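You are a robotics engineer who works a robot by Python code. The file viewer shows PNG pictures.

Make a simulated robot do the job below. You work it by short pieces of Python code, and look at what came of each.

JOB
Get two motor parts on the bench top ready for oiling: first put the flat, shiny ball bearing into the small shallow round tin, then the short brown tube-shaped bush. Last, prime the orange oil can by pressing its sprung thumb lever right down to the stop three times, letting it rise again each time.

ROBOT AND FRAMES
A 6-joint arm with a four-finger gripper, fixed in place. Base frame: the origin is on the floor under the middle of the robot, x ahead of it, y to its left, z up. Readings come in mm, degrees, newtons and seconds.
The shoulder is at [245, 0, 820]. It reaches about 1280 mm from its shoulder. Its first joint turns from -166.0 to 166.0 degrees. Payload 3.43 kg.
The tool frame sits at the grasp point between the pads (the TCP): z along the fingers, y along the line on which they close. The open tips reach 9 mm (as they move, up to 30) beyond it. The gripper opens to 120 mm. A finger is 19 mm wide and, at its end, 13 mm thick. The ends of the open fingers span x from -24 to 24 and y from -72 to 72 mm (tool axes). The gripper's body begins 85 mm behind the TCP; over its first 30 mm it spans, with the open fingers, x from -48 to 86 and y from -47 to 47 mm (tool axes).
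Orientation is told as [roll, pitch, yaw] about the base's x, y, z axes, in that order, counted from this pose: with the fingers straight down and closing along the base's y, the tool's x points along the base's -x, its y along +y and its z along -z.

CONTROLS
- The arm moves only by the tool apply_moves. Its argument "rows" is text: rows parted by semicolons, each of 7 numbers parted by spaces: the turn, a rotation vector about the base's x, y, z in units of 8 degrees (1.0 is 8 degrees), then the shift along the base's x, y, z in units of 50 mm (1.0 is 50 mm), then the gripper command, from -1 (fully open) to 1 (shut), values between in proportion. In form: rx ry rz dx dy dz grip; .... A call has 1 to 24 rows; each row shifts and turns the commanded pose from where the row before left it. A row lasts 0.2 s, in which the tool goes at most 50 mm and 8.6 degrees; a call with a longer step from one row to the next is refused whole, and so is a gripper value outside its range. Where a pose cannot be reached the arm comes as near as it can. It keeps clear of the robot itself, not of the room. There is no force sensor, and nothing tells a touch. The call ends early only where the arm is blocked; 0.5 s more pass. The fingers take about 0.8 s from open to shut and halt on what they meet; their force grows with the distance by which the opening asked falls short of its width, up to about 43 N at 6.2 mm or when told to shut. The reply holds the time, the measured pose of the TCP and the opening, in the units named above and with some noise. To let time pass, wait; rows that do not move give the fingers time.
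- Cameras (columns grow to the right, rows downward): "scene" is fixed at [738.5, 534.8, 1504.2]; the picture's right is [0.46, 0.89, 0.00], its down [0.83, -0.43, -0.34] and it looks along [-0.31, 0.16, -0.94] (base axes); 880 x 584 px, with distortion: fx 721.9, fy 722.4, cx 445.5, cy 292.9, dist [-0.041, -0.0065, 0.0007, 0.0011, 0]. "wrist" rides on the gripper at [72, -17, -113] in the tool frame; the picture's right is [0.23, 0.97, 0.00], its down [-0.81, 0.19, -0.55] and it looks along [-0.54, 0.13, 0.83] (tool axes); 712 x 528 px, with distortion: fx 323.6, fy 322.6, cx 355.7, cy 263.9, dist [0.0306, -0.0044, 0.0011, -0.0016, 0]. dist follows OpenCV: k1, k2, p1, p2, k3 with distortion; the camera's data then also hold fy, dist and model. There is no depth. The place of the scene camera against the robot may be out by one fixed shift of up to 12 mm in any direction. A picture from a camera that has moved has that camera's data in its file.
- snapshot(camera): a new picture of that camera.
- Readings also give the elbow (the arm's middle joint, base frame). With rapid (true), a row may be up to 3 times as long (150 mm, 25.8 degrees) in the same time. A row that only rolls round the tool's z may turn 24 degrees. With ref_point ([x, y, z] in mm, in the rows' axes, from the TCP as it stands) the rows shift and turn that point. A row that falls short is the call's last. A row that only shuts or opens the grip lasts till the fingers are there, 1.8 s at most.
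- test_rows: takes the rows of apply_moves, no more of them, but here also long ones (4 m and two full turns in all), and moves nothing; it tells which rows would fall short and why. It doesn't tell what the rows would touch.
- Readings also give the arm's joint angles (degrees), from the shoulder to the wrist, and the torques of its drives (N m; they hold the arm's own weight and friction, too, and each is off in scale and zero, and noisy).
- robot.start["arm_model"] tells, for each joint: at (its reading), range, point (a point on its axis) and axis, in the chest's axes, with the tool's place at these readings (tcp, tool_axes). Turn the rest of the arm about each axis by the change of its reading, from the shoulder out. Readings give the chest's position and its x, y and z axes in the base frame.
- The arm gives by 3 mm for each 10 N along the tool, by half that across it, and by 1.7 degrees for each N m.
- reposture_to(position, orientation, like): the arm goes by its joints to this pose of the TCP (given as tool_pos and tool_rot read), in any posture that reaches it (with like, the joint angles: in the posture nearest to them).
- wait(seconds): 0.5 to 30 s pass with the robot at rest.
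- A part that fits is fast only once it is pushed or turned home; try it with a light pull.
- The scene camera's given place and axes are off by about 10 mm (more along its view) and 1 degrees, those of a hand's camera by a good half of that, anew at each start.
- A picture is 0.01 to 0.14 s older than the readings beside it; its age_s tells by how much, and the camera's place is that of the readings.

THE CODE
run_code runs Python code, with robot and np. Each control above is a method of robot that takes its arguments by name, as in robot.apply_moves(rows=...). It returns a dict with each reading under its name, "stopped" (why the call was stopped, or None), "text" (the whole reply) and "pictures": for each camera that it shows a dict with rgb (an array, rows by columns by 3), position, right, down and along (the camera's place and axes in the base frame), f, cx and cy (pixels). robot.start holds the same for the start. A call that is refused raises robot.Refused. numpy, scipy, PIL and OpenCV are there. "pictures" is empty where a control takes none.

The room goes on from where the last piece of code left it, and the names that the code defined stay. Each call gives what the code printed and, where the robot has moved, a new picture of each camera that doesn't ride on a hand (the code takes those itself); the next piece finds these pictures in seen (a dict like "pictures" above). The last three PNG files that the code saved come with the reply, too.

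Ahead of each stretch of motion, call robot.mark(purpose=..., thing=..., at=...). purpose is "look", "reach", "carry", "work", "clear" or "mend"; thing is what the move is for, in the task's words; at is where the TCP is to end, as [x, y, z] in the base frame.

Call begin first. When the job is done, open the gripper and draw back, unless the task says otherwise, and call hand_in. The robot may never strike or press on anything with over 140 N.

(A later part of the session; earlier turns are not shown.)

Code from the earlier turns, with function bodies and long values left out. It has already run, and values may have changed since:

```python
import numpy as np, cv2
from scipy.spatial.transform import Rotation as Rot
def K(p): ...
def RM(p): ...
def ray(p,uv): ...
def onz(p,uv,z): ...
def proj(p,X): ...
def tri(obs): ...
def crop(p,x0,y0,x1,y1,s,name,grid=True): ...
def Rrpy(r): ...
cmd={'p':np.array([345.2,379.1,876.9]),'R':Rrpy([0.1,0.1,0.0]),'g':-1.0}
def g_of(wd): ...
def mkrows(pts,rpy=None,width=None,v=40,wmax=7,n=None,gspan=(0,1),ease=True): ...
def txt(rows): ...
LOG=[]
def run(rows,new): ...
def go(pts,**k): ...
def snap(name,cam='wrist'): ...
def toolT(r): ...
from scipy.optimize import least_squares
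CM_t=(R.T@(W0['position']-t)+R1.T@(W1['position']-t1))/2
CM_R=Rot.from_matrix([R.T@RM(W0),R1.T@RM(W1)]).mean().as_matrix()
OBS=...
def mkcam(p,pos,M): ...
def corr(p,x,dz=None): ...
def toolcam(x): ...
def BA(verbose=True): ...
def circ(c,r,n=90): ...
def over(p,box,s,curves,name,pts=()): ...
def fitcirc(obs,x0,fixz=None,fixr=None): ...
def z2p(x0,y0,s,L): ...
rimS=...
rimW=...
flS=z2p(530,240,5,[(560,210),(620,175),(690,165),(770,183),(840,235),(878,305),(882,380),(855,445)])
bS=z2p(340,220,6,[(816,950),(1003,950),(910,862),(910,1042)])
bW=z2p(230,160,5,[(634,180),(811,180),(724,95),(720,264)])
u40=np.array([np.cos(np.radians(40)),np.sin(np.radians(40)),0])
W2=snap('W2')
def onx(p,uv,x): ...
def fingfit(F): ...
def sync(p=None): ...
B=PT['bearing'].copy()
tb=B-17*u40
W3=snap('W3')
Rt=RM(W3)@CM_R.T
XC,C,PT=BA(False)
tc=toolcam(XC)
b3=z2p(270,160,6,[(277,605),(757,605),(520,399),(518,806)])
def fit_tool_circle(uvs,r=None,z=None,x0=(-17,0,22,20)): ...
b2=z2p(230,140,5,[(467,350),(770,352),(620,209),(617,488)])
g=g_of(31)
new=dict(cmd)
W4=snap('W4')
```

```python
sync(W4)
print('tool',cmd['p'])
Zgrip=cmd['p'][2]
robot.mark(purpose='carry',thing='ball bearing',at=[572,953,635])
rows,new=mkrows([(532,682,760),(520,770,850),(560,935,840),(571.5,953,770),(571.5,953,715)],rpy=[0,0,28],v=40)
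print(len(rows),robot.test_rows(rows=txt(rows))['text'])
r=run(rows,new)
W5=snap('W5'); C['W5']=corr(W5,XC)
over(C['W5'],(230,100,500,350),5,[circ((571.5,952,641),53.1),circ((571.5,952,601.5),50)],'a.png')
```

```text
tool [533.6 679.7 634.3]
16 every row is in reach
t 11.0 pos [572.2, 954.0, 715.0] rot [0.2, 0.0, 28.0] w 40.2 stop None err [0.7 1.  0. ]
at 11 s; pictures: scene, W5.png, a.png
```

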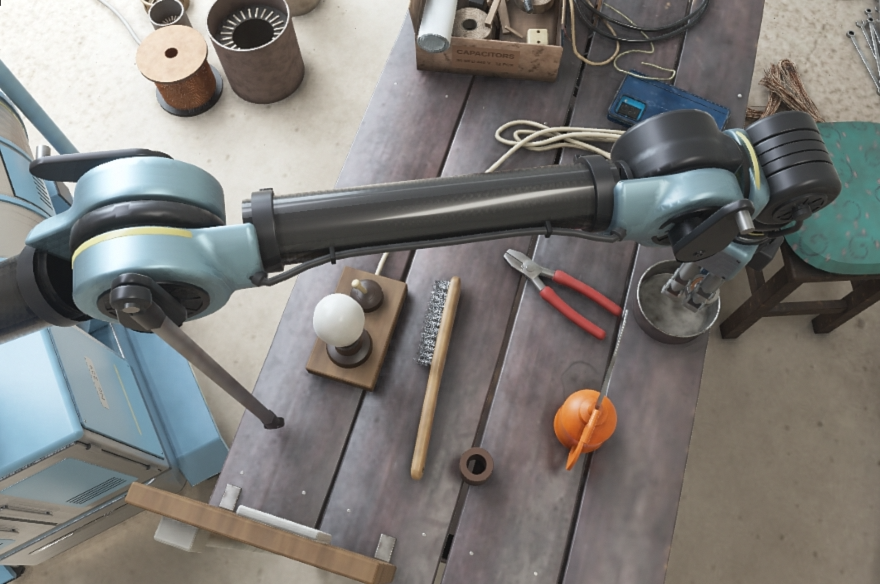

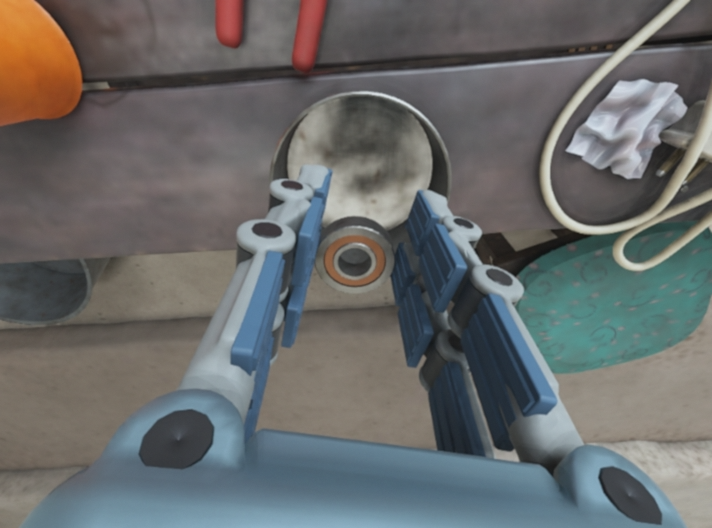

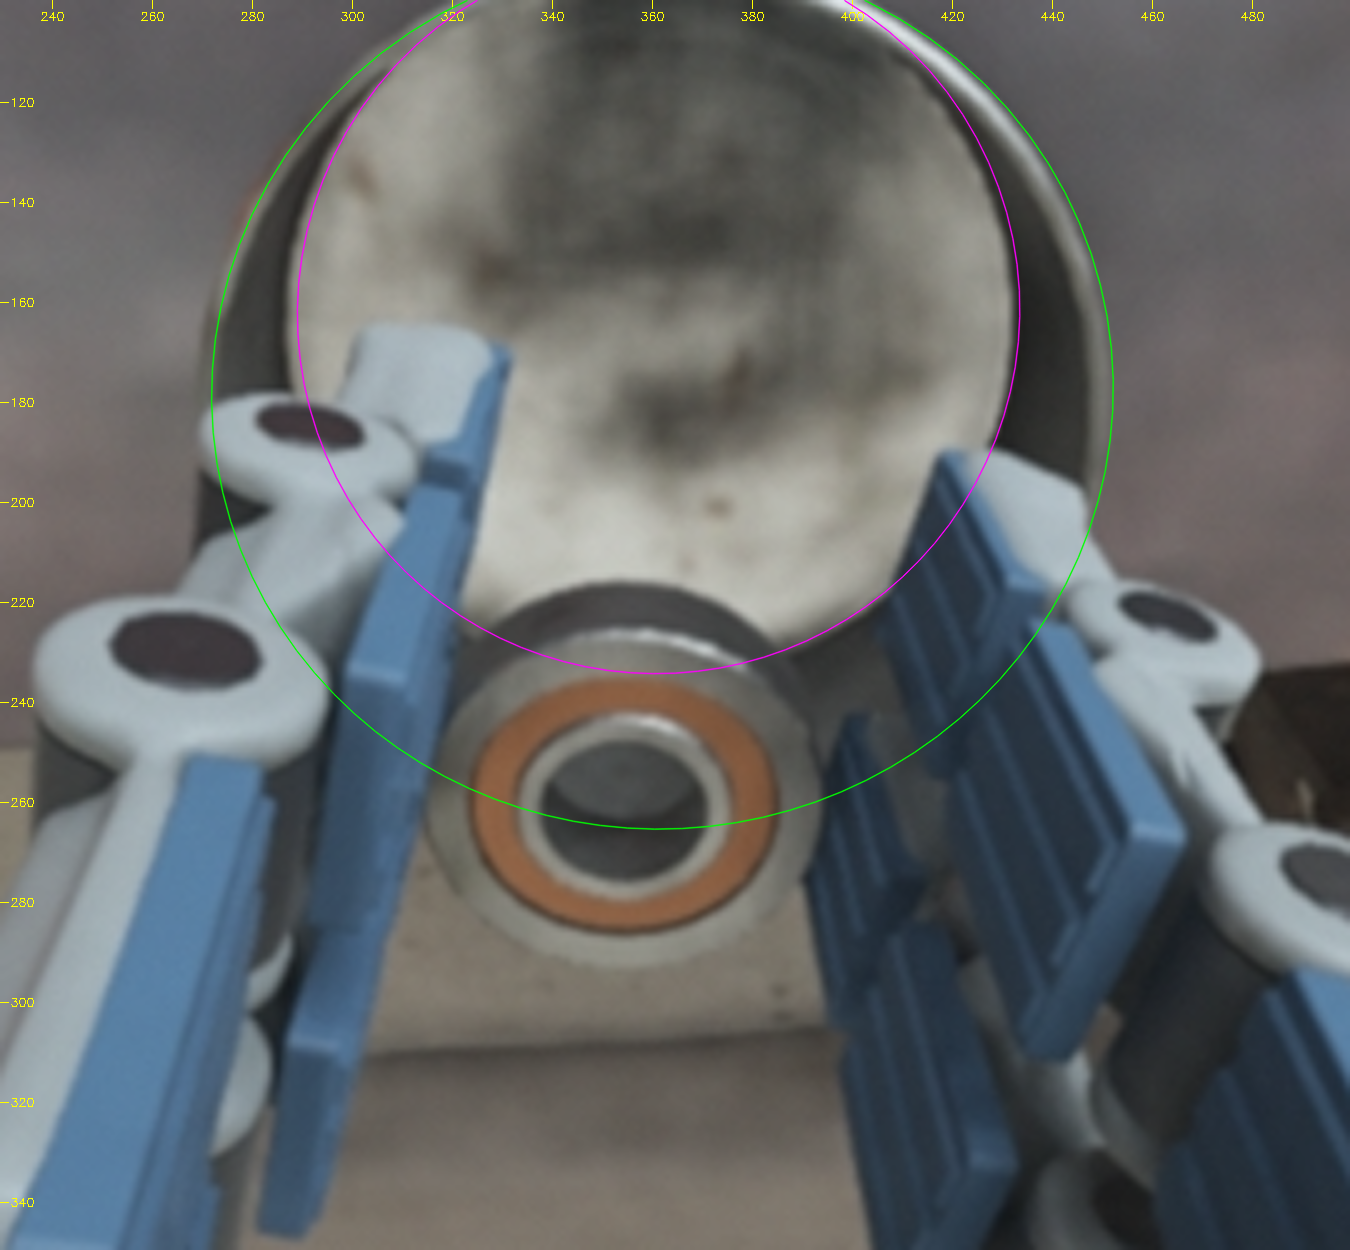

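```python
crop(W5,255,75,470,250,6,'a.png')
rim5=z2p(230,100,5,[(210,330),(243,215),(300,125),(380,50),(900,35),(985,110),(1055,205),(1093,310),(1101,400),(1098,480)])
fl5=z2p(230,100,5,[(288,300),(298,215),(335,130),(385,68),(905,70),(965,140),(1003,230),(1013,310),(1007,390),(870,603),(790,645),(480,630)])
print('rim',fitcirc([(C['S0'],rimS),(C['W1'],rimW),(C['W5'],rim5)],[570,950,640,50]))
print('floor',fitcirc([(C['S0'],flS),(C['W5'],fl5)],[570,950,600,50]))
for z in (600,602,604): print('floor',fitcirc([(C['W5'],fl5)],[570,950,z,50],fixz=z))
for z in (638,640,642): print('rim',fitcirc([(C['W5'],rim5)],[570,950,z,50],fixz=z))
Rt=RM(W5)@CM_R.T; print('tool W5',W5['position']-Rt@CM_t)
```

```text
rim (array([573. , 951.9, 639.4,  53.2]), np.float64(0.4302630787323937))
floor (array([572.3, 951.1, 604.3,  49.6]), np.float64(0.543745329669957))
floor (array([572.9, 951.6, 600. ,  50.4]), np.float64(0.44051729499076336))
floor (array([572.5, 951.2, 602. ,  50. ]), np.float64(0.4366254783651774))
floor (array([572. , 950.8, 604. ,  49.6]), np.float64(0.43273366206454533))
rim (array([573.9, 952.5, 638. ,  54.2]), np.float64(0.219032185554817))
rim (array([573.4, 952. , 640. ,  53.6]), np.float64(0.21670676480537432))
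rim (array([572.8, 951.5, 642. ,  53. ]), np.float64(0.21438134516305796))
tool W5 [572.3 952.7 714.2]
at 11 s; pictures: a.png
```

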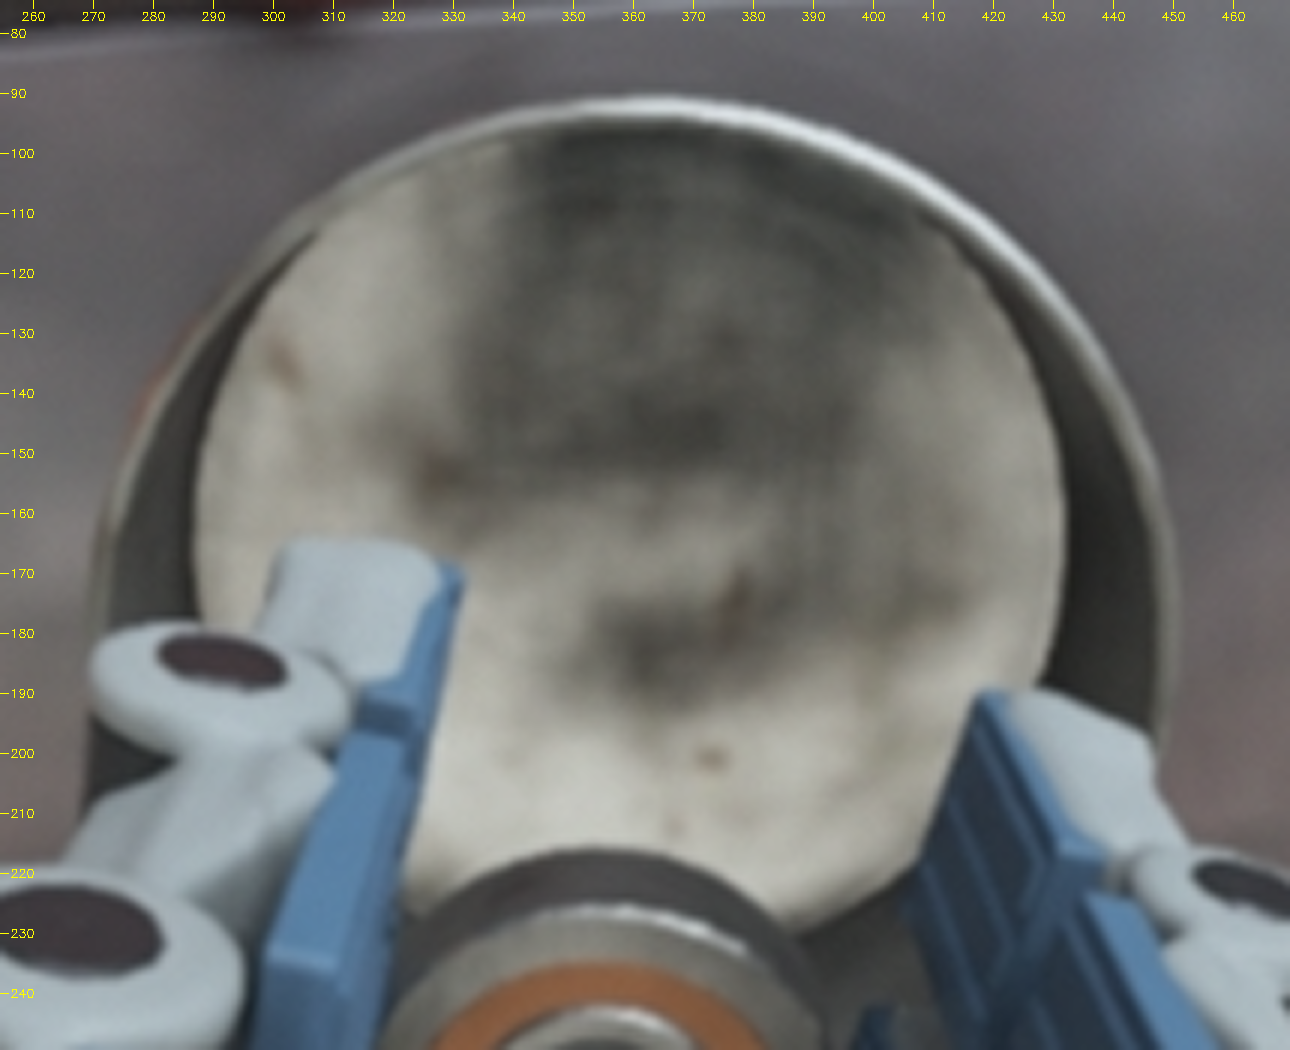

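```python
sync(W5)
r=go([(573.3,951.8,637.3)],v=16)
W6=snap('W6'); C['W6']=corr(W6,XC)
Rt=RM(W6)@CM_R.T; print('tool',W6['position']-Rt@CM_t, r['joint torques'],LOG[-2]['joint torques'])
over(C['W6'],(190,70,540,350),4,[circ((572.9,951.7,640),53.3),circ((572.5,951.2,602.3),50)],'a.png')
```

```text
t 12.8 pos [572.5, 954.1, 638.1] rot [0.1, 0.0, 28.0] w 40.2 stop None err [-0.8  2.3  0.8]
tool [573.7 952.2 638.1] [-5.39, -52.65, 0.21, -21.17, 0.14, -0.15, -0.18] [-4.82, -53.63, 0.48, -22.62, -0.08, 0.1, -0.23]
at 13 s; pictures: scene, W6.png, a.png
```

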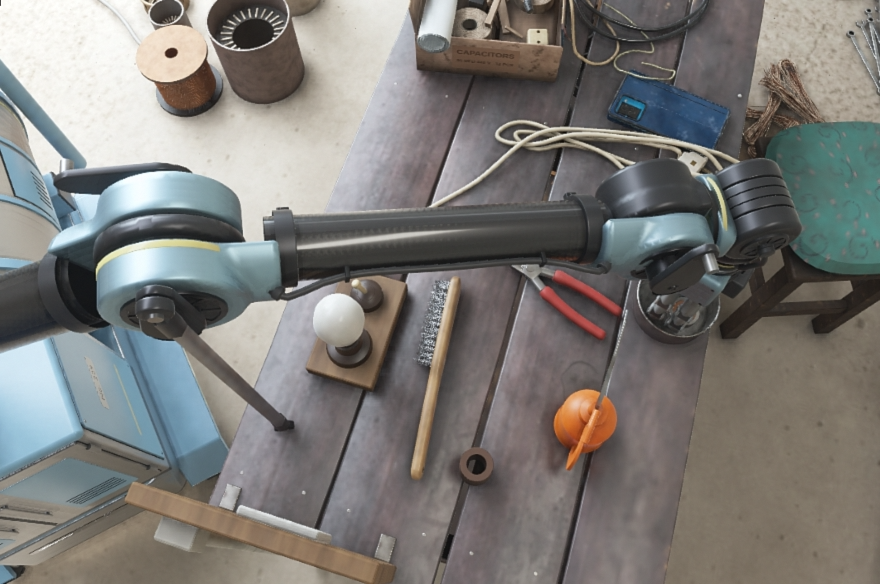

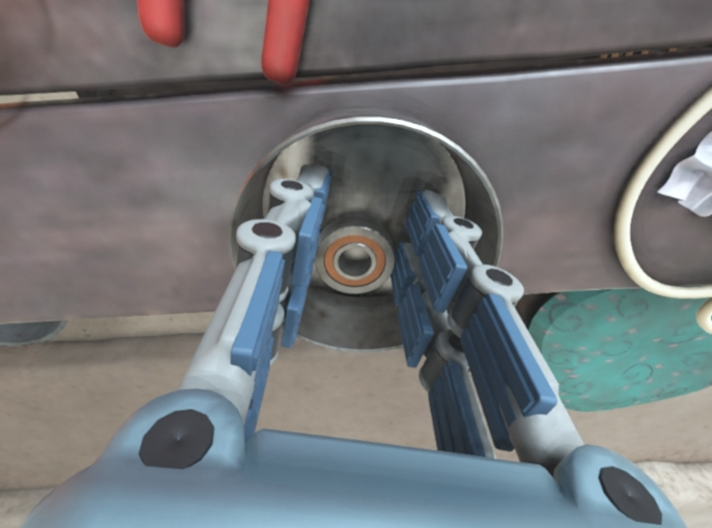

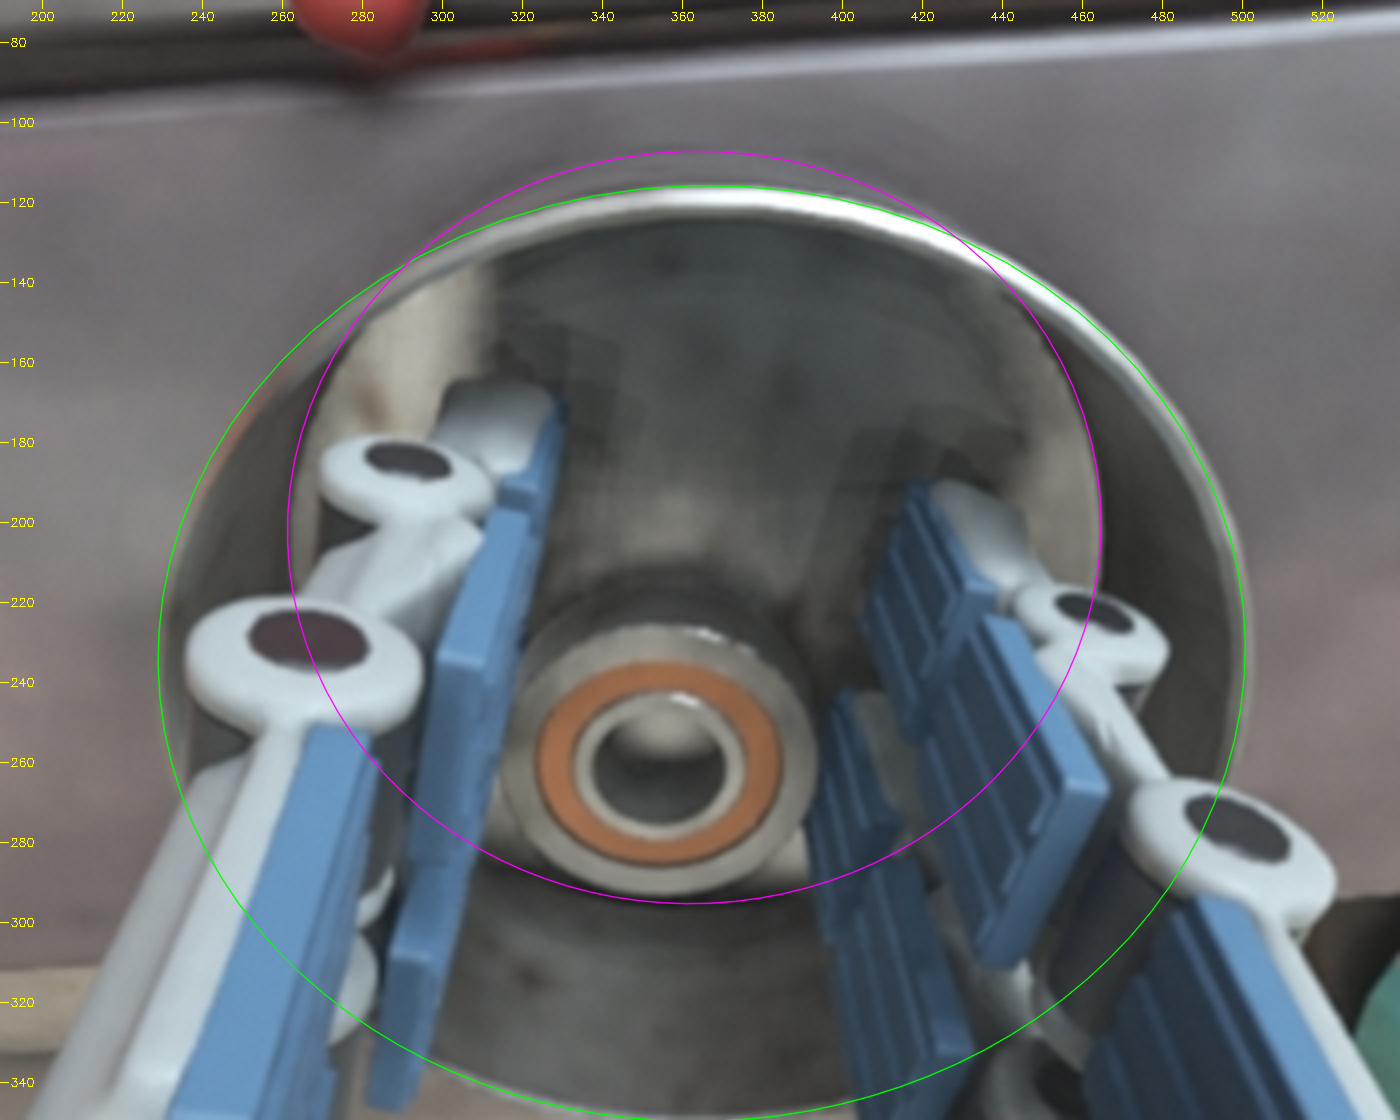

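```python
sync(W6)
g0=cmd['g']
new=dict(cmd); new['p']=cmd['p']+np.array([0,0,-1.8])
r=run([[0,0,0,0,0,-1.8/50,g0]],new); print(r['joint torques'])
robot.mark(purpose='clear',thing='ball bearing',at=[573,952,715])
new=dict(cmd); new['g']=g_of(44.5)
r=run([[0,0,0,0,0,0,new['g']]],new); print(r['joint torques'])
W7=snap('W7'); C['W7']=corr(W7,XC)
Rt=RM(W7)@CM_R.T; print('tool',W7['position']-Rt@CM_t)
over(C['W7'],(190,70,540,350),4,[circ((572.9,951.7,640),53.3),circ((572.5,951.2,602.3),50)],'a.png')
```

```text
t 13.3 pos [572.2, 954.0, 638.0] rot [0.0, -0.1, 28.0] w 40.2 stop None err [-0.9  0.8  1.7]
[-5.33, -51.14, 0.1, -17.69, 0.17, 0.42, -0.15]
t 14.1 pos [571.2, 954.3, 636.2] rot [0.0, -0.1, 28.0] w 44.5 stop None err [-1.9  1.1 -0.1]
[-4.48, -54.6, 0.36, -21.89, 0.09, 0.01, -0.15]
tool [571.6 951.9 635.1]
at 14 s; pictures: scene, W7.png, a.png
```

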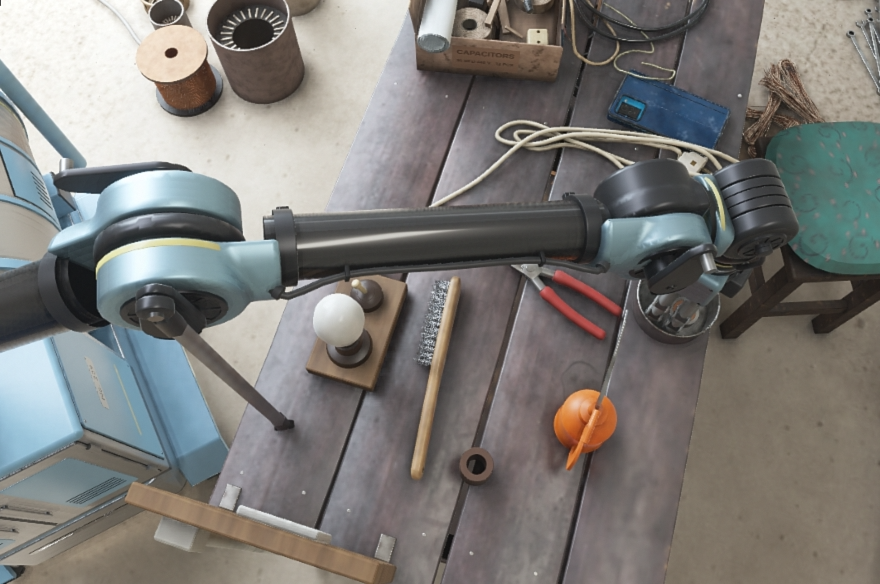

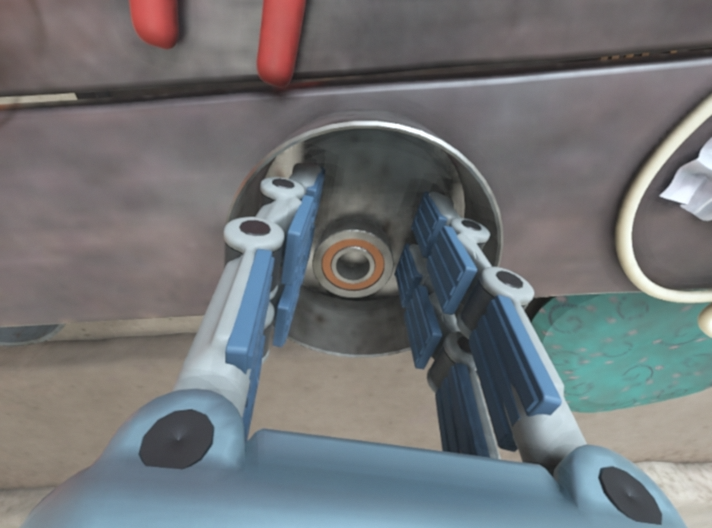

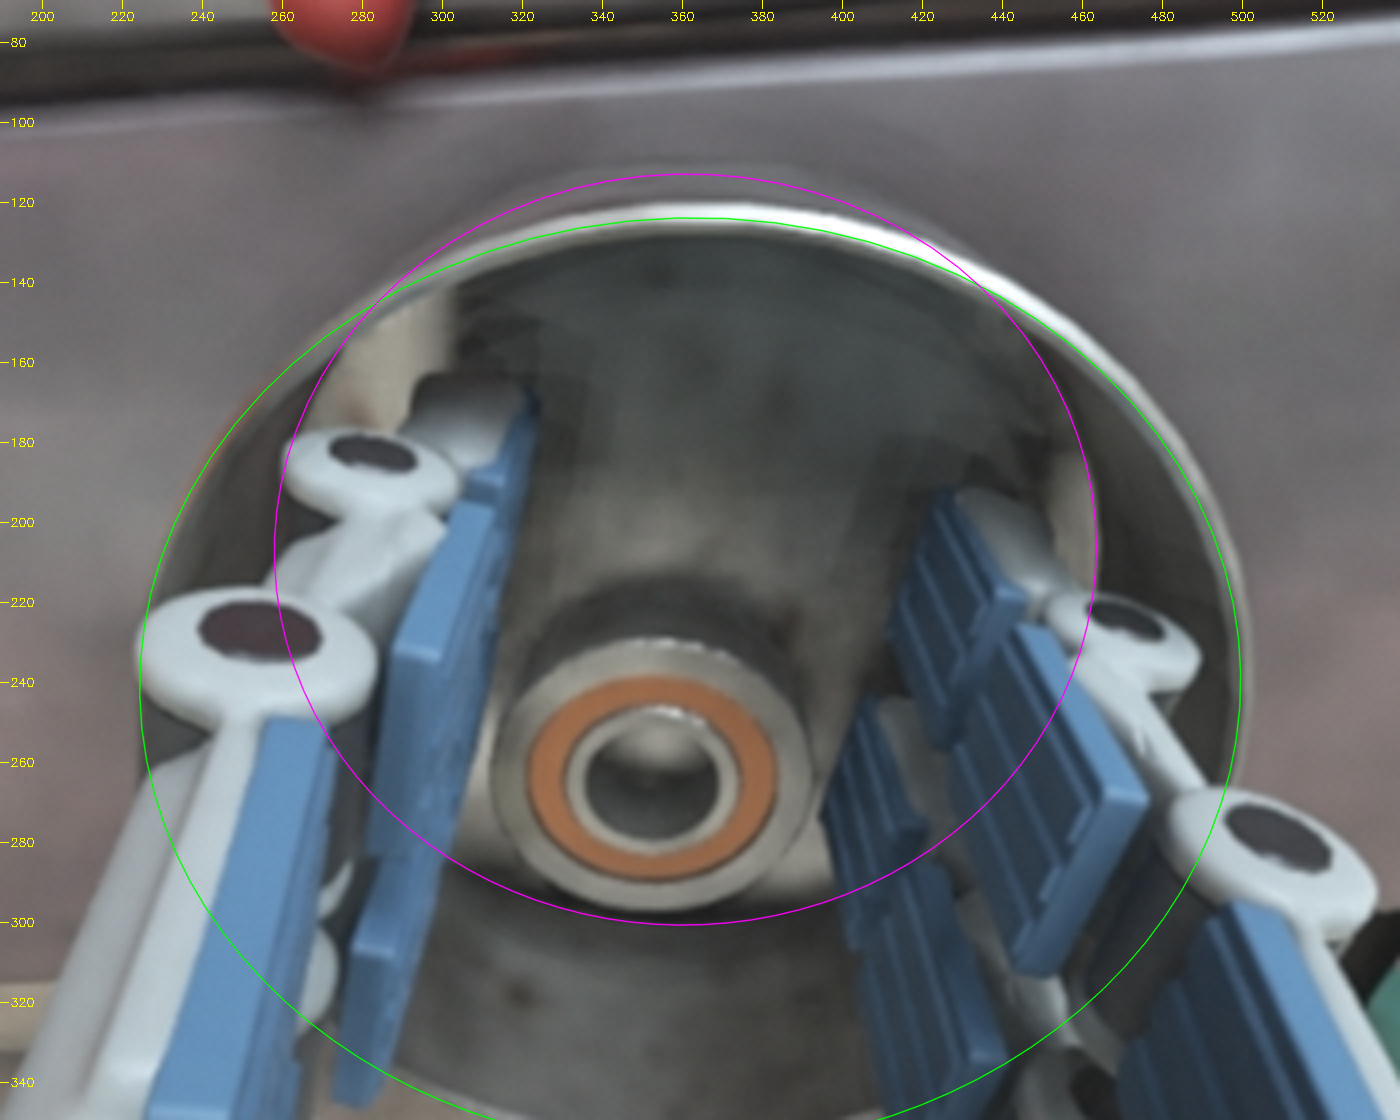

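```python
Pn=onz(C['W0'],(281,249),600.5); print('board near foot',Pn,'far foot',onz(C['W1'],(135,113),600.5))
for z in (800,830,860,890): print(z,onz(C['S0'],(133,482),z),onz(C['S0'],(378,561),z))
print('elbow',LOG[-1]['elbow'])
BIN=onz(C['W7'],(352.5,265),615.5); print('bearing in tin',BIN)
sync(W7)
def uvec(a): return np.array([np.cos(np.radians(a)),np.sin(np.radians(a)),0])
U=PT['bush'].copy(); tu=U+16.5*uvec(28)
print(tu)
x,y,_=cmd['p']
rows,new=mkrows([(x+.5,y,690),(x+.5,y,760),(565,905,850),(610,700,850),(tu[0],tu[1],780),(tu[0],tu[1],720)],rpy=[0,0,28],width=56,v=40,gspan=(0.3,0.8))
print(len(rows),robot.test_rows(rows=txt(rows))['text'])
print(np.cumsum(np.array(rows)[:,3:6]*50,axis=0)+cmd['p'])
```

```text
board near foot [525.6 309.4 600.5] far foot [691.1 478.3 600.5]
800 [508.6 300.  800. ] [684.4 477.7 800. ]
830 [517.6 309.6 830. ] [686.  479.8 830. ]
860 [526.7 319.2 860. ] [687.6 481.9 860. ]
890 [535.7 328.8 890. ] [689.3 483.9 890. ]
elbow [393.2, 445.3, 978.0]
bearing in tin [587.3 958.8 615.5]
[648.8 624.5 644.6]
17 every row is in reach
[[571.5 953.1 647.2]
 [571.8 953.1 676. ]
 [571.9 953.1 714.3]
 [571.4 949.8 752.4]
 [569.6 937.2 788.6]
 [568.1 916.8 820.7]
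 [571.7 883.8 839.3]
 [578.2 847.  847.4]
 [586.  809.5 850. ]
 [594.4 772.1 849.2]
 [603.8 735.1 845.1]
 [614.5 699.4 836.2]
 [626.9 667.4 819.4]
 [639.7 642.3 793.5]
 [648.  626.1 760.2]
 [648.8 624.5 731.5]
 [648.8 624.5 720. ]]
at 14 s; pictures: scene
```

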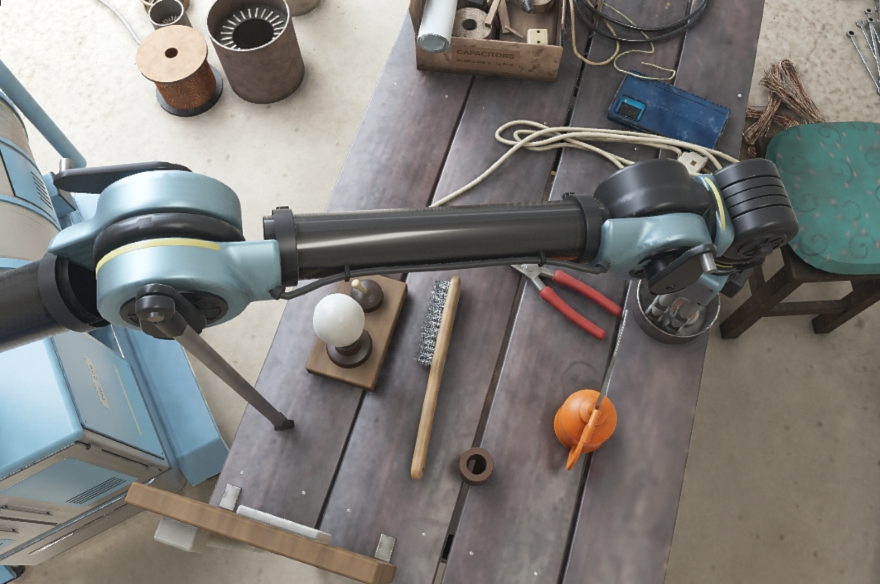

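```python
for r_ in LOG: print(r_['time'],r_['joint angles'],r_['elbow'])
ob=[(1,(45,430)),(2,(92,433)),(4,(280,423)),(5,(290,426))]
for hyp in ('level','upper','fore'):
    def P(x,r_):
        q=r_['joint angles']; a={'level':0,'upper':q[1],'fore':q[3]-90}[hyp]
        return np.array(r_['elbow'])+Rot.from_euler('yz',[a,-q[0]],degrees=True).apply(x)
    so=least_squares(lambda x:np.concatenate([proj(C['S0'],P(x,LOG[i]))[0]-uv for i,uv in ob]),[0,-60,-200])
    print(hyp,so.x,so.fun,[P(so.x,LOG[i]) for i,_ in ob])
```

```text
3.1 [-67.5, 21.0, 0.0, 114.7, -0.7, 89.7, 27.5] [312.2, 163.3, 1287.6]
4.9 [-68.1, 35.4, 0.0, 128.7, -0.5, 89.7, 28.0] [351.9, 266.1, 1228.3]
6.4 [-67.9, 40.5, 0.0, 135.2, -0.7, 89.8, 27.9] [365.9, 298.9, 1198.4]
7.3 [-67.9, 40.5, 0.0, 135.3, -0.7, 89.7, 27.8] [369.0, 300.8, 1200.7]
11.0 [-71.8, 68.5, 0.0, 94.8, -0.6, 89.6, 43.8] [389.9, 436.7, 999.9]
12.8 [-71.7, 71.3, 0.0, 101.8, -0.7, 89.7, 43.7] [393.5, 447.6, 980.8]
13.3 [-71.7, 71.1, 0.0, 102.0, -0.8, 89.6, 43.7] [394.9, 449.6, 981.7]
14.1 [-71.8, 71.2, 0.0, 102.2, -0.8, 89.5, 43.8] [393.2, 445.3, 978.0]
level [  15.1  -79.7 -395.1] [-1.7 -0.8  2.1 -1.  -1.1  2.   0.9  0.4] [array([431.5, 250.4, 833.2]), array([445.4, 282.9, 803.3]), array([470.3, 426.2, 604.8]), array([473.9, 436.9, 585.7])]
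upper [ 199.8 -136.9  -20.8] [-10.6 -12.5  12.4  -3.6  -0.1  13.   -3.8  13.6] [array([ 535.2,  355. , 1095.6]), array([ 544.8,  375.7, 1052.8]), array([536.8, 445.1, 806.4]), array([537.4, 446.7, 784.9])]
fore [ 150.4 -169.2   87.8] [-96.6   5.2 -19.9  16.6  78.8 -41.9 103.6 -34.9] [array([ 573.1,  362.9, 1202.8]), array([ 586. ,  391.2, 1153.5]), array([ 599.7,  533.3, 1074.8]), array([ 606. ,  551.4, 1036. ])]
at 14 s; pictures: none, as the robot has not moved
```

```python
Sx=snap('Sx','scene')
crop(Sx,90,270,340,470,5,'a.png')
def P(x,r_):
    q=r_['joint angles']
    return np.array(r_['elbow'])+Rot.from_euler('z',-q[0],degrees=True).apply(x)
for L in (250,300,350,380,400,430):
    so=least_squares(lambda x:np.concatenate([proj(C['S0'],P([x[0],x[1],-L],LOG[i]))[0]-uv for i,uv in ob]),[0,-60])
    print(L,so.x,so.fun,P([so.x[0],so.x[1],-L],LOG[-1]))
print(proj(C['S0'],LOG[-1]['elbow']))
```

```text
250 [  72.1 -112.5] [-29.3  -1.8 -11.5  -0.9  26.   -3.2  29.5  -4.3] [522.6 478.6 728. ]
300 [  52.1 -101.2] [-18.7  -1.3  -6.5  -0.9  15.3  -1.1  18.2  -2.4] [505.6 463.2 678. ]
350 [ 32.5 -89.9] [-9.3 -1.  -1.8 -0.9  6.1  0.7  8.5 -0.8] [488.8 448.1 628. ]
380 [ 20.9 -83.1] [-4.1 -0.9  0.8 -1.   1.2  1.6  3.3  0. ] [478.7 439.2 598. ]
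400 [ 13.2 -78.5] [-0.9 -0.8  2.5 -1.  -1.8  2.2  0.1  0.5] [471.9 433.3 578. ]
430 [  1.8 -71.7] [ 3.7 -0.7  4.9 -1.1 -6.1  2.9 -4.5  1.2] [461.9 424.6 548. ]
[[165.5 243.1]]
at 14 s; pictures: Sx.png, a.png
```

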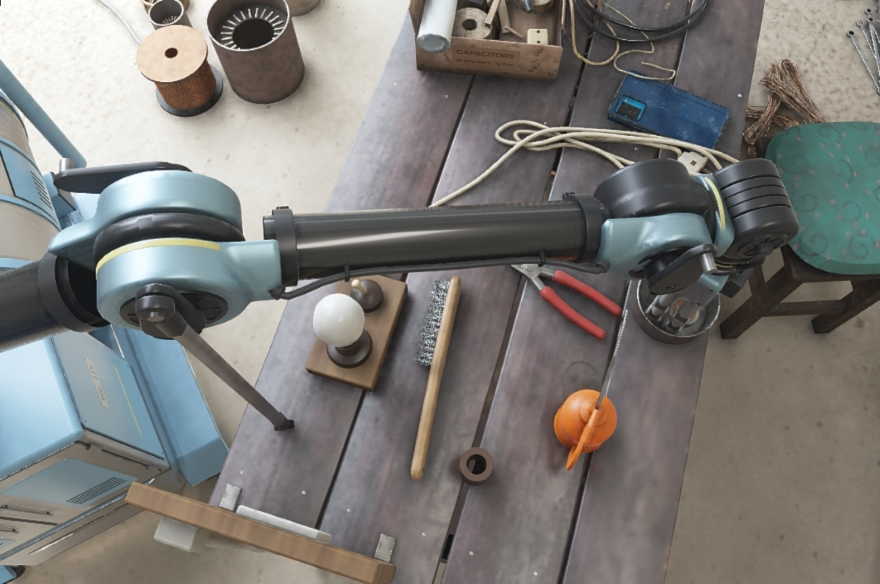

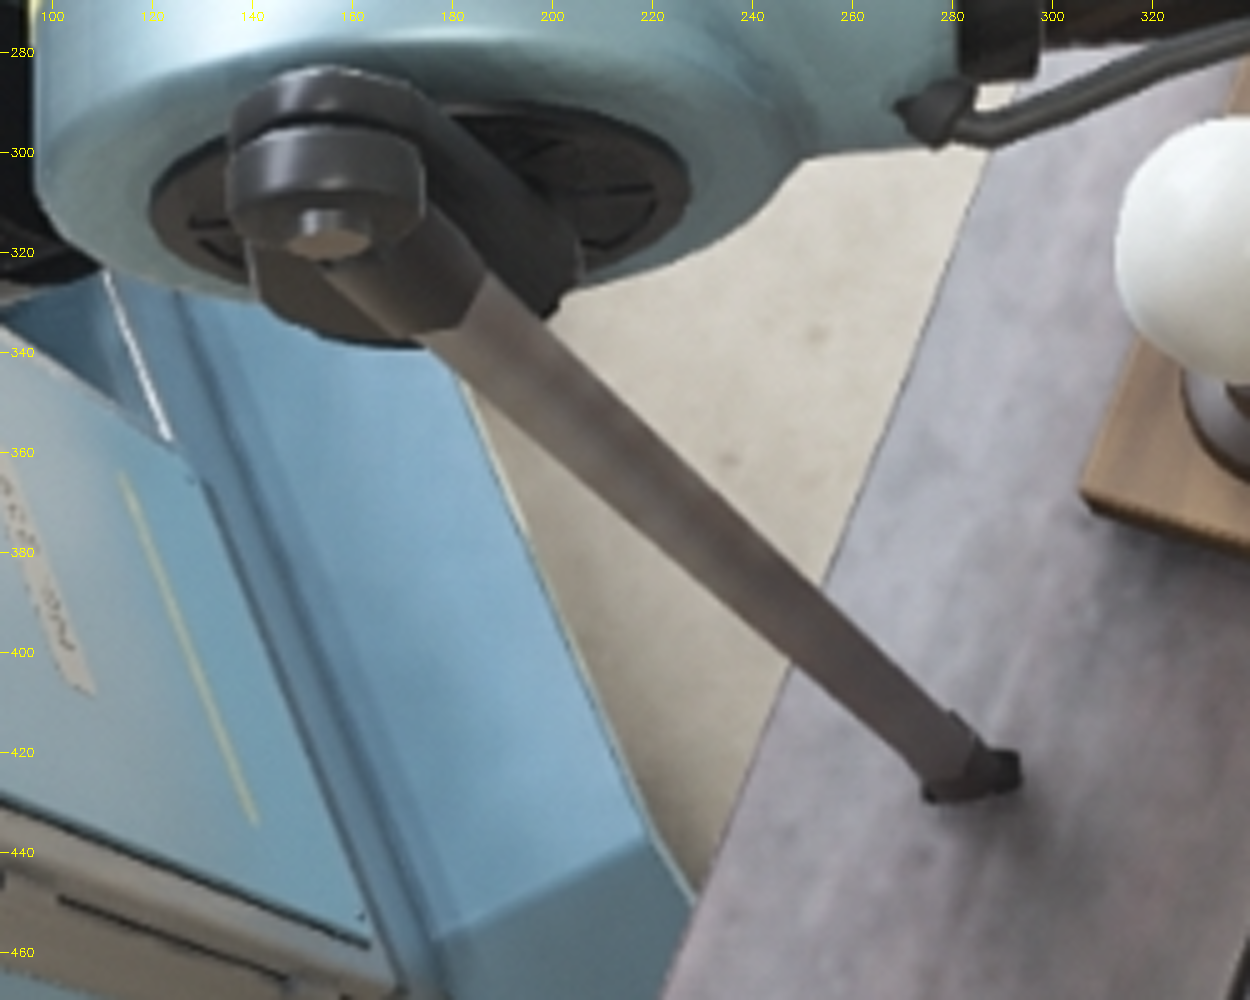

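```python
def armgeo(T):
    T=np.array(T,float); Sx_=np.array([245.,0,820]); d=T[:2]-Sx_[:2]; rho=np.linalg.norm(d); a=np.arctan2(d[1],d[0])+np.radians(1.0)
    r_=rho-100; h=T[2]+243-820; D=np.hypot(r_,h); L1,L2=498,442
    al=np.arctan2(h,r_)+np.arccos((L1**2+D**2-L2**2)/(2*L1*D))
    E=Sx_+np.array([np.cos(a)*L1*np.cos(al),np.sin(a)*L1*np.cos(al),L1*np.sin(al)])
    return E,E+Rot.from_euler('z',a).apply([17,-81,-400])
for r_ in (LOG[0],LOG[2],LOG[-1]): print(armgeo(r_['tool_pos'])[0],r_['elbow'])
def boardclear(q):
    a=np.array([530,304.]);b=np.array([697,472.]);t=np.clip((q[:2]-a)@(b-a)/((b-a)@(b-a)),0,1); return np.linalg.norm(q[:2]-a-t*(b-a))
for T in list(np.cumsum(np.array(rows)[:,3:6]*50,axis=0)+cmd['p'])+[(649,625,660),(690,715,740),(690,715,800),(700,725,720)]:
    E,Q=armgeo(T); print(np.array(T),Q,round(boardclear(Q)))
```

```text
[ 316.6  172.  1281.8] [312.2, 163.3, 1287.6]
[ 367.5  305.2 1194. ] [365.9, 298.9, 1198.4]
[390.9 452.6 968. ] [393.2, 445.3, 978.0]
[571.5 953.1 647.2] [472.9 441.9 574.2] 138
[571.8 953.1 676. ] [472.  438.8 583.7] 136
[571.9 953.1 714.3] [471.1 435.6 592.8] 135
[571.4 949.8 752.4] [469.9 431.  604.9] 132
[569.6 937.2 788.6] [467.1 418.5 633.7] 125
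[568.1 916.8 820.7] [463.1 398.7 670.9] 114
[571.7 883.8 839.3] [459.7 368.2 714.7] 95
[578.2 847.  847.4] [457.1 336.4 750.7] 80
[586.  809.5 850. ] [454.8 305.8 779.3] 75
[594.4 772.1 849.2] [452.7 276.7 802.1] 82
[603.8 735.1 845.1] [450.9 249.6 820.3] 96
[614.5 699.4 836.2] [450.  225.7 833.9] 112
[626.9 667.4 819.4] [451.7 208.1 841.7] 124
[639.7 642.3 793.5] [457.1 199.9 842.9] 127
[648.  626.1 760.2] [465.1 201.6 838.3] 121
[648.8 624.5 731.5] [472.2 211.9 829.8] 109
[648.8 624.5 720. ] [475.1 216.5 826. ] 103
[649 625 660] [491.3 242.6 802.4] 73
[690 715 740] [500.8 269.7 778.4] 45
[690 715 800] [491.3 253.8 795.4] 63
[700 725 720] [509.9 282.2 762.5] 30
at 14 s; pictures: none, as the robot has not moved
```

```python
robot.mark(purpose='reach',thing='brown bush',at=[round(tu[0]),round(tu[1]),660])
r=run(rows,new)
W8=snap('W8'); C['W8']=corr(W8,XC)
Rt=RM(W8)@CM_R.T; print('tool',W8['position']-Rt@CM_t)
over(C['W8'],(270,90,490,290),6,[circ(U,19.7),circ((U[0],U[1],600.5),19.7)],'a.png')
```

```text
t 18.1 pos [650.3, 624.7, 716.9] rot [0.2, 0.0, 28.0] w 55.5 stop None err [ 1.5  0.2 -3.1]
tool [651.4 623.9 716. ]
at 18 s; pictures: scene, W8.png, a.png
```

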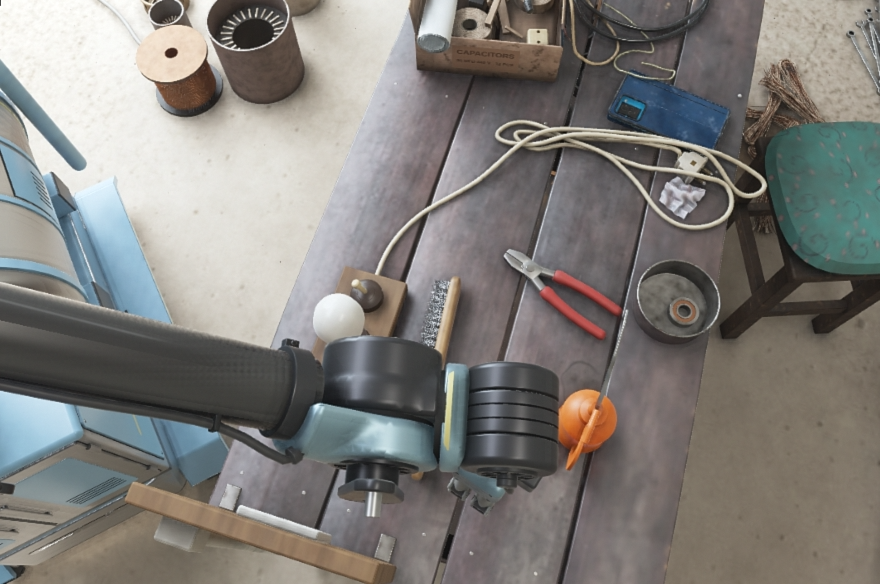

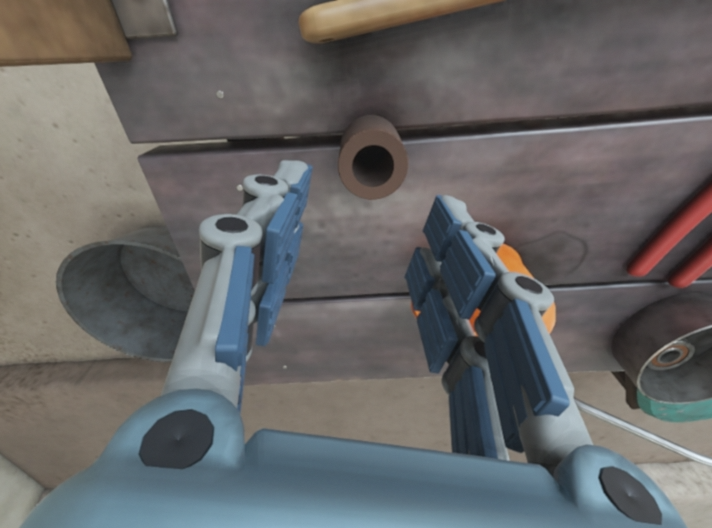

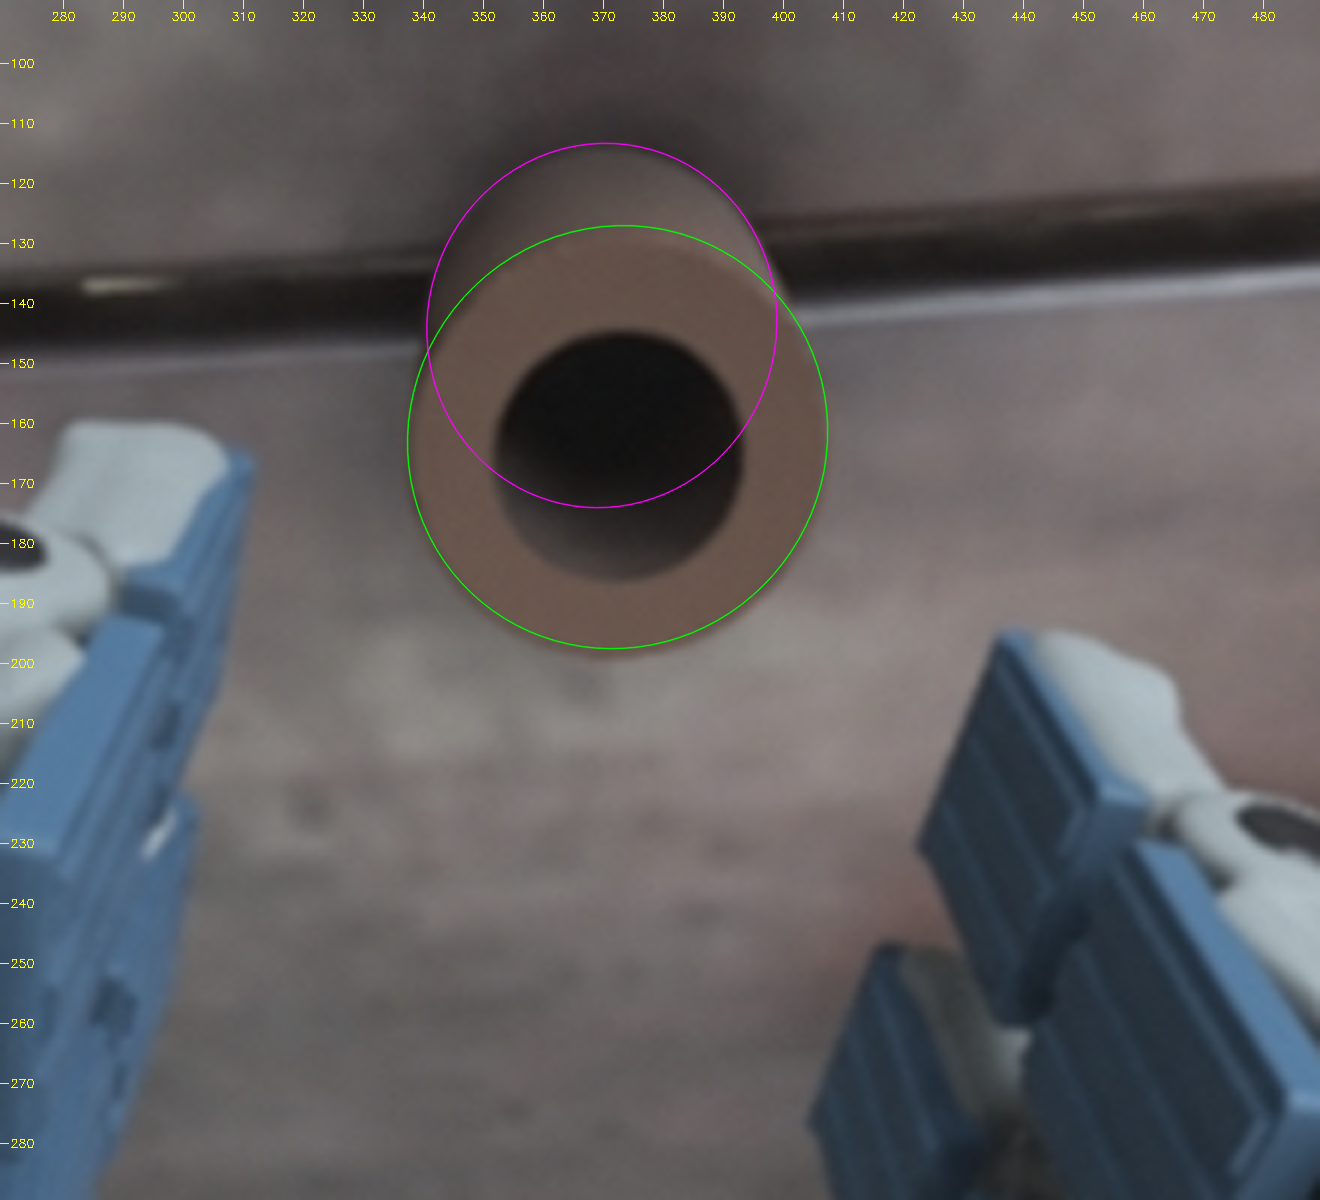

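```python
S2=seen['scene']; print('pin',onz(C['S0'],(373,514),960), 'bearing',onz(C['S0'],(684,311.5),615.5))
U8=onz(C['W8'],(372.7,165.6),644.6); print(U8)
U=U8; tu=U+16.5*uvec(28)
sync(W8)
r=go([(tu[0],tu[1],659.6)],width=51,v=22)
W9=snap('W9'); C['W9']=corr(W9,XC)
Rt=RM(W9)@CM_R.T; print('tool',W9['position']-Rt@CM_t)
over(tc|{'rgb':W9['rgb']},(270,110,490,290),6,[circ((16.5,0,15),19.7),circ((16.5,0,59),19.7)],'a.png')
```

```text
pin [662.1 500.2 960. ] bearing [589.5 958.9 615.5]
[634.5 617.4 644.6]
t 19.5 pos [646.8, 625.6, 662.6] rot [-0.1, -0.1, 28.0] w 51.3 stop None err [-2.3  0.5  3. ]
tool [647.6 624.3 662.2]
at 20 s; pictures: scene, W9.png, a.png
```

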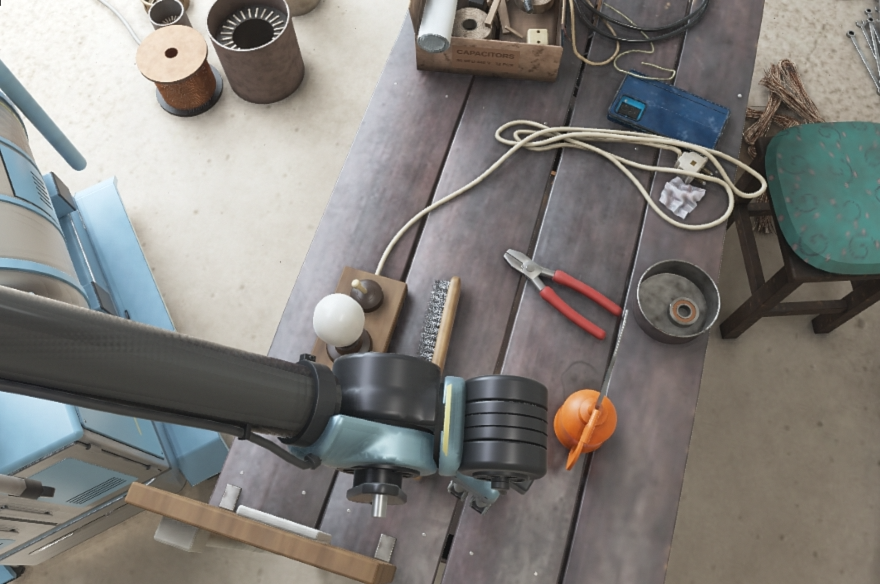

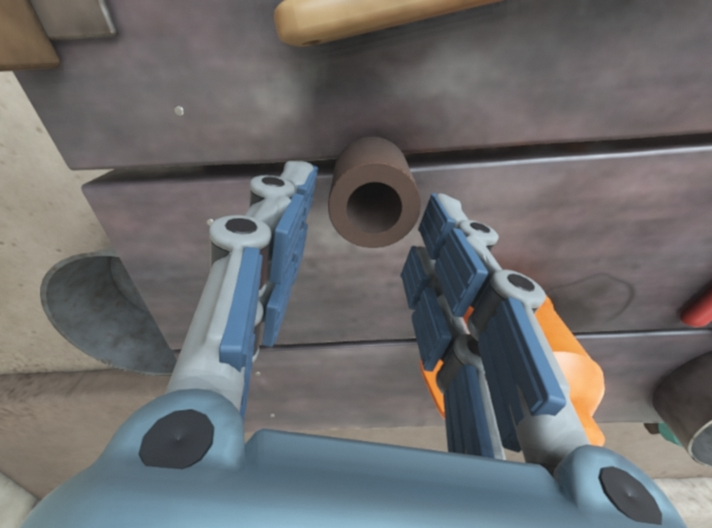

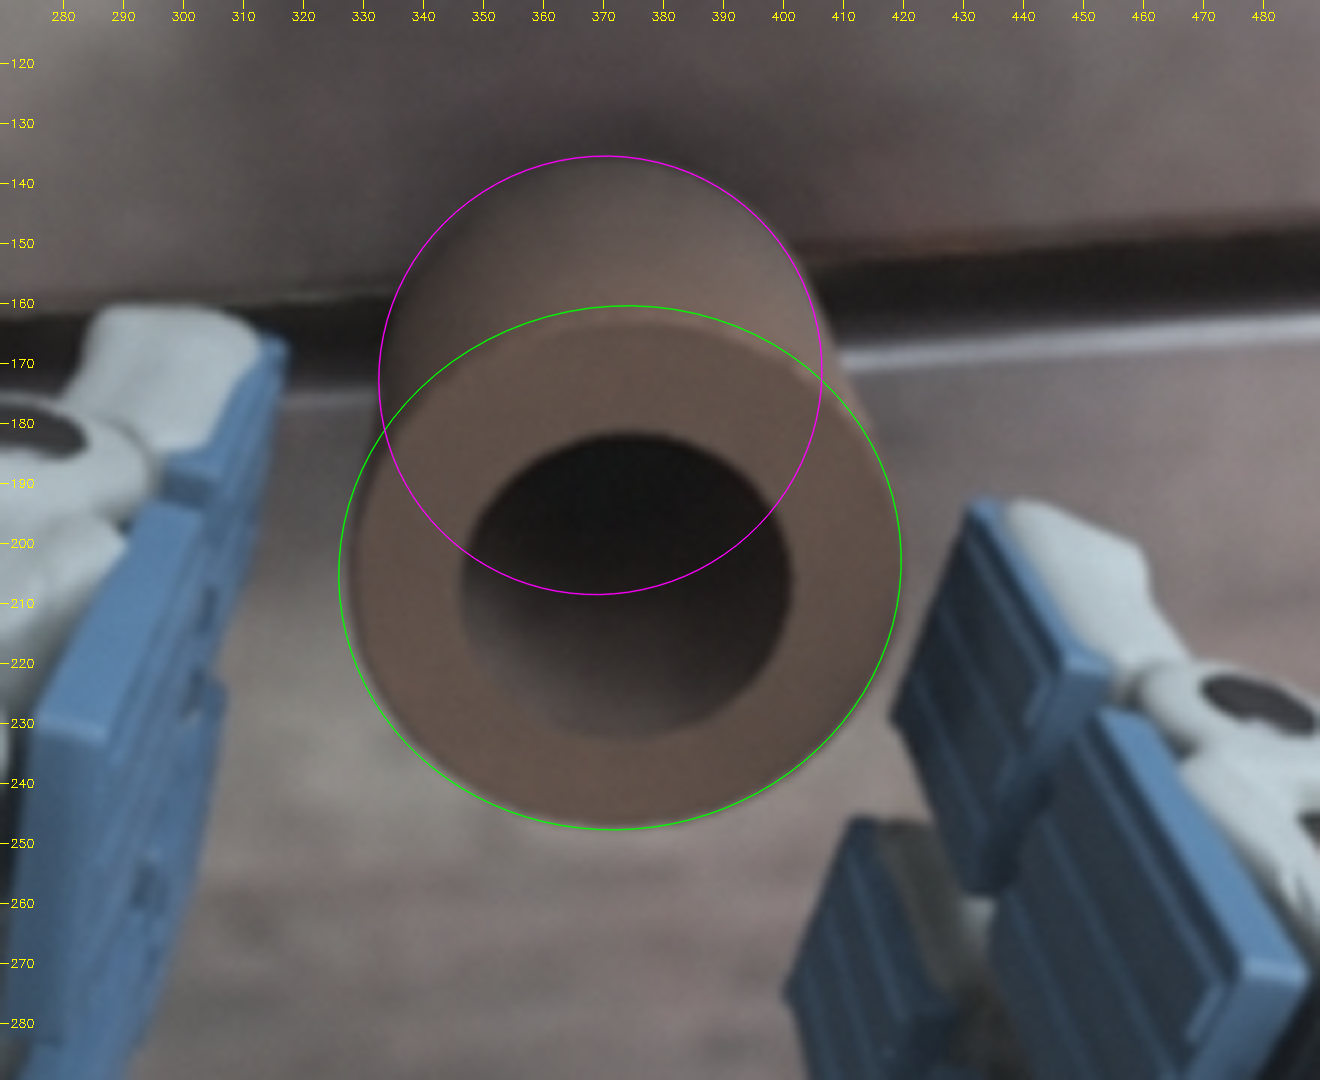

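```python
sync(W9)
d=1.3*uvec(28)+0.6*uvec(118)+np.array([0,0,-2.0])
g=g_of(30)
new=dict(cmd); new['p']=cmd['p']+d; new['g']=g
r=run([[0,0,0,*(d/50),g_of(46)],[0,0,0,0,0,0,g_of(39)],[0,0,0,0,0,0,g]],new)
W10=snap('W10'); C['W10']=corr(W10,XC)
Rt=RM(W10)@CM_R.T; print('tool',W10['position']-Rt@CM_t, r['joint torques'])
over(tc|{'rgb':W10['rgb']},(270,110,490,290),6,[circ((16.5,0,15.5),19.5),circ((16.5,0,59.5),19.5)],'a.png')
```

```text
t 20.6 pos [649.5, 627.5, 661.7] rot [-0.1, 0.0, 28.0] w 39.1 stop None err [1.4 1.4 1.3]
tool [649.1 626.2 661.9] [-4.54, -38.27, 0.44, -17.56, 0.27, -0.11, -0.24]
at 21 s; pictures: scene, W10.png, a.png
```

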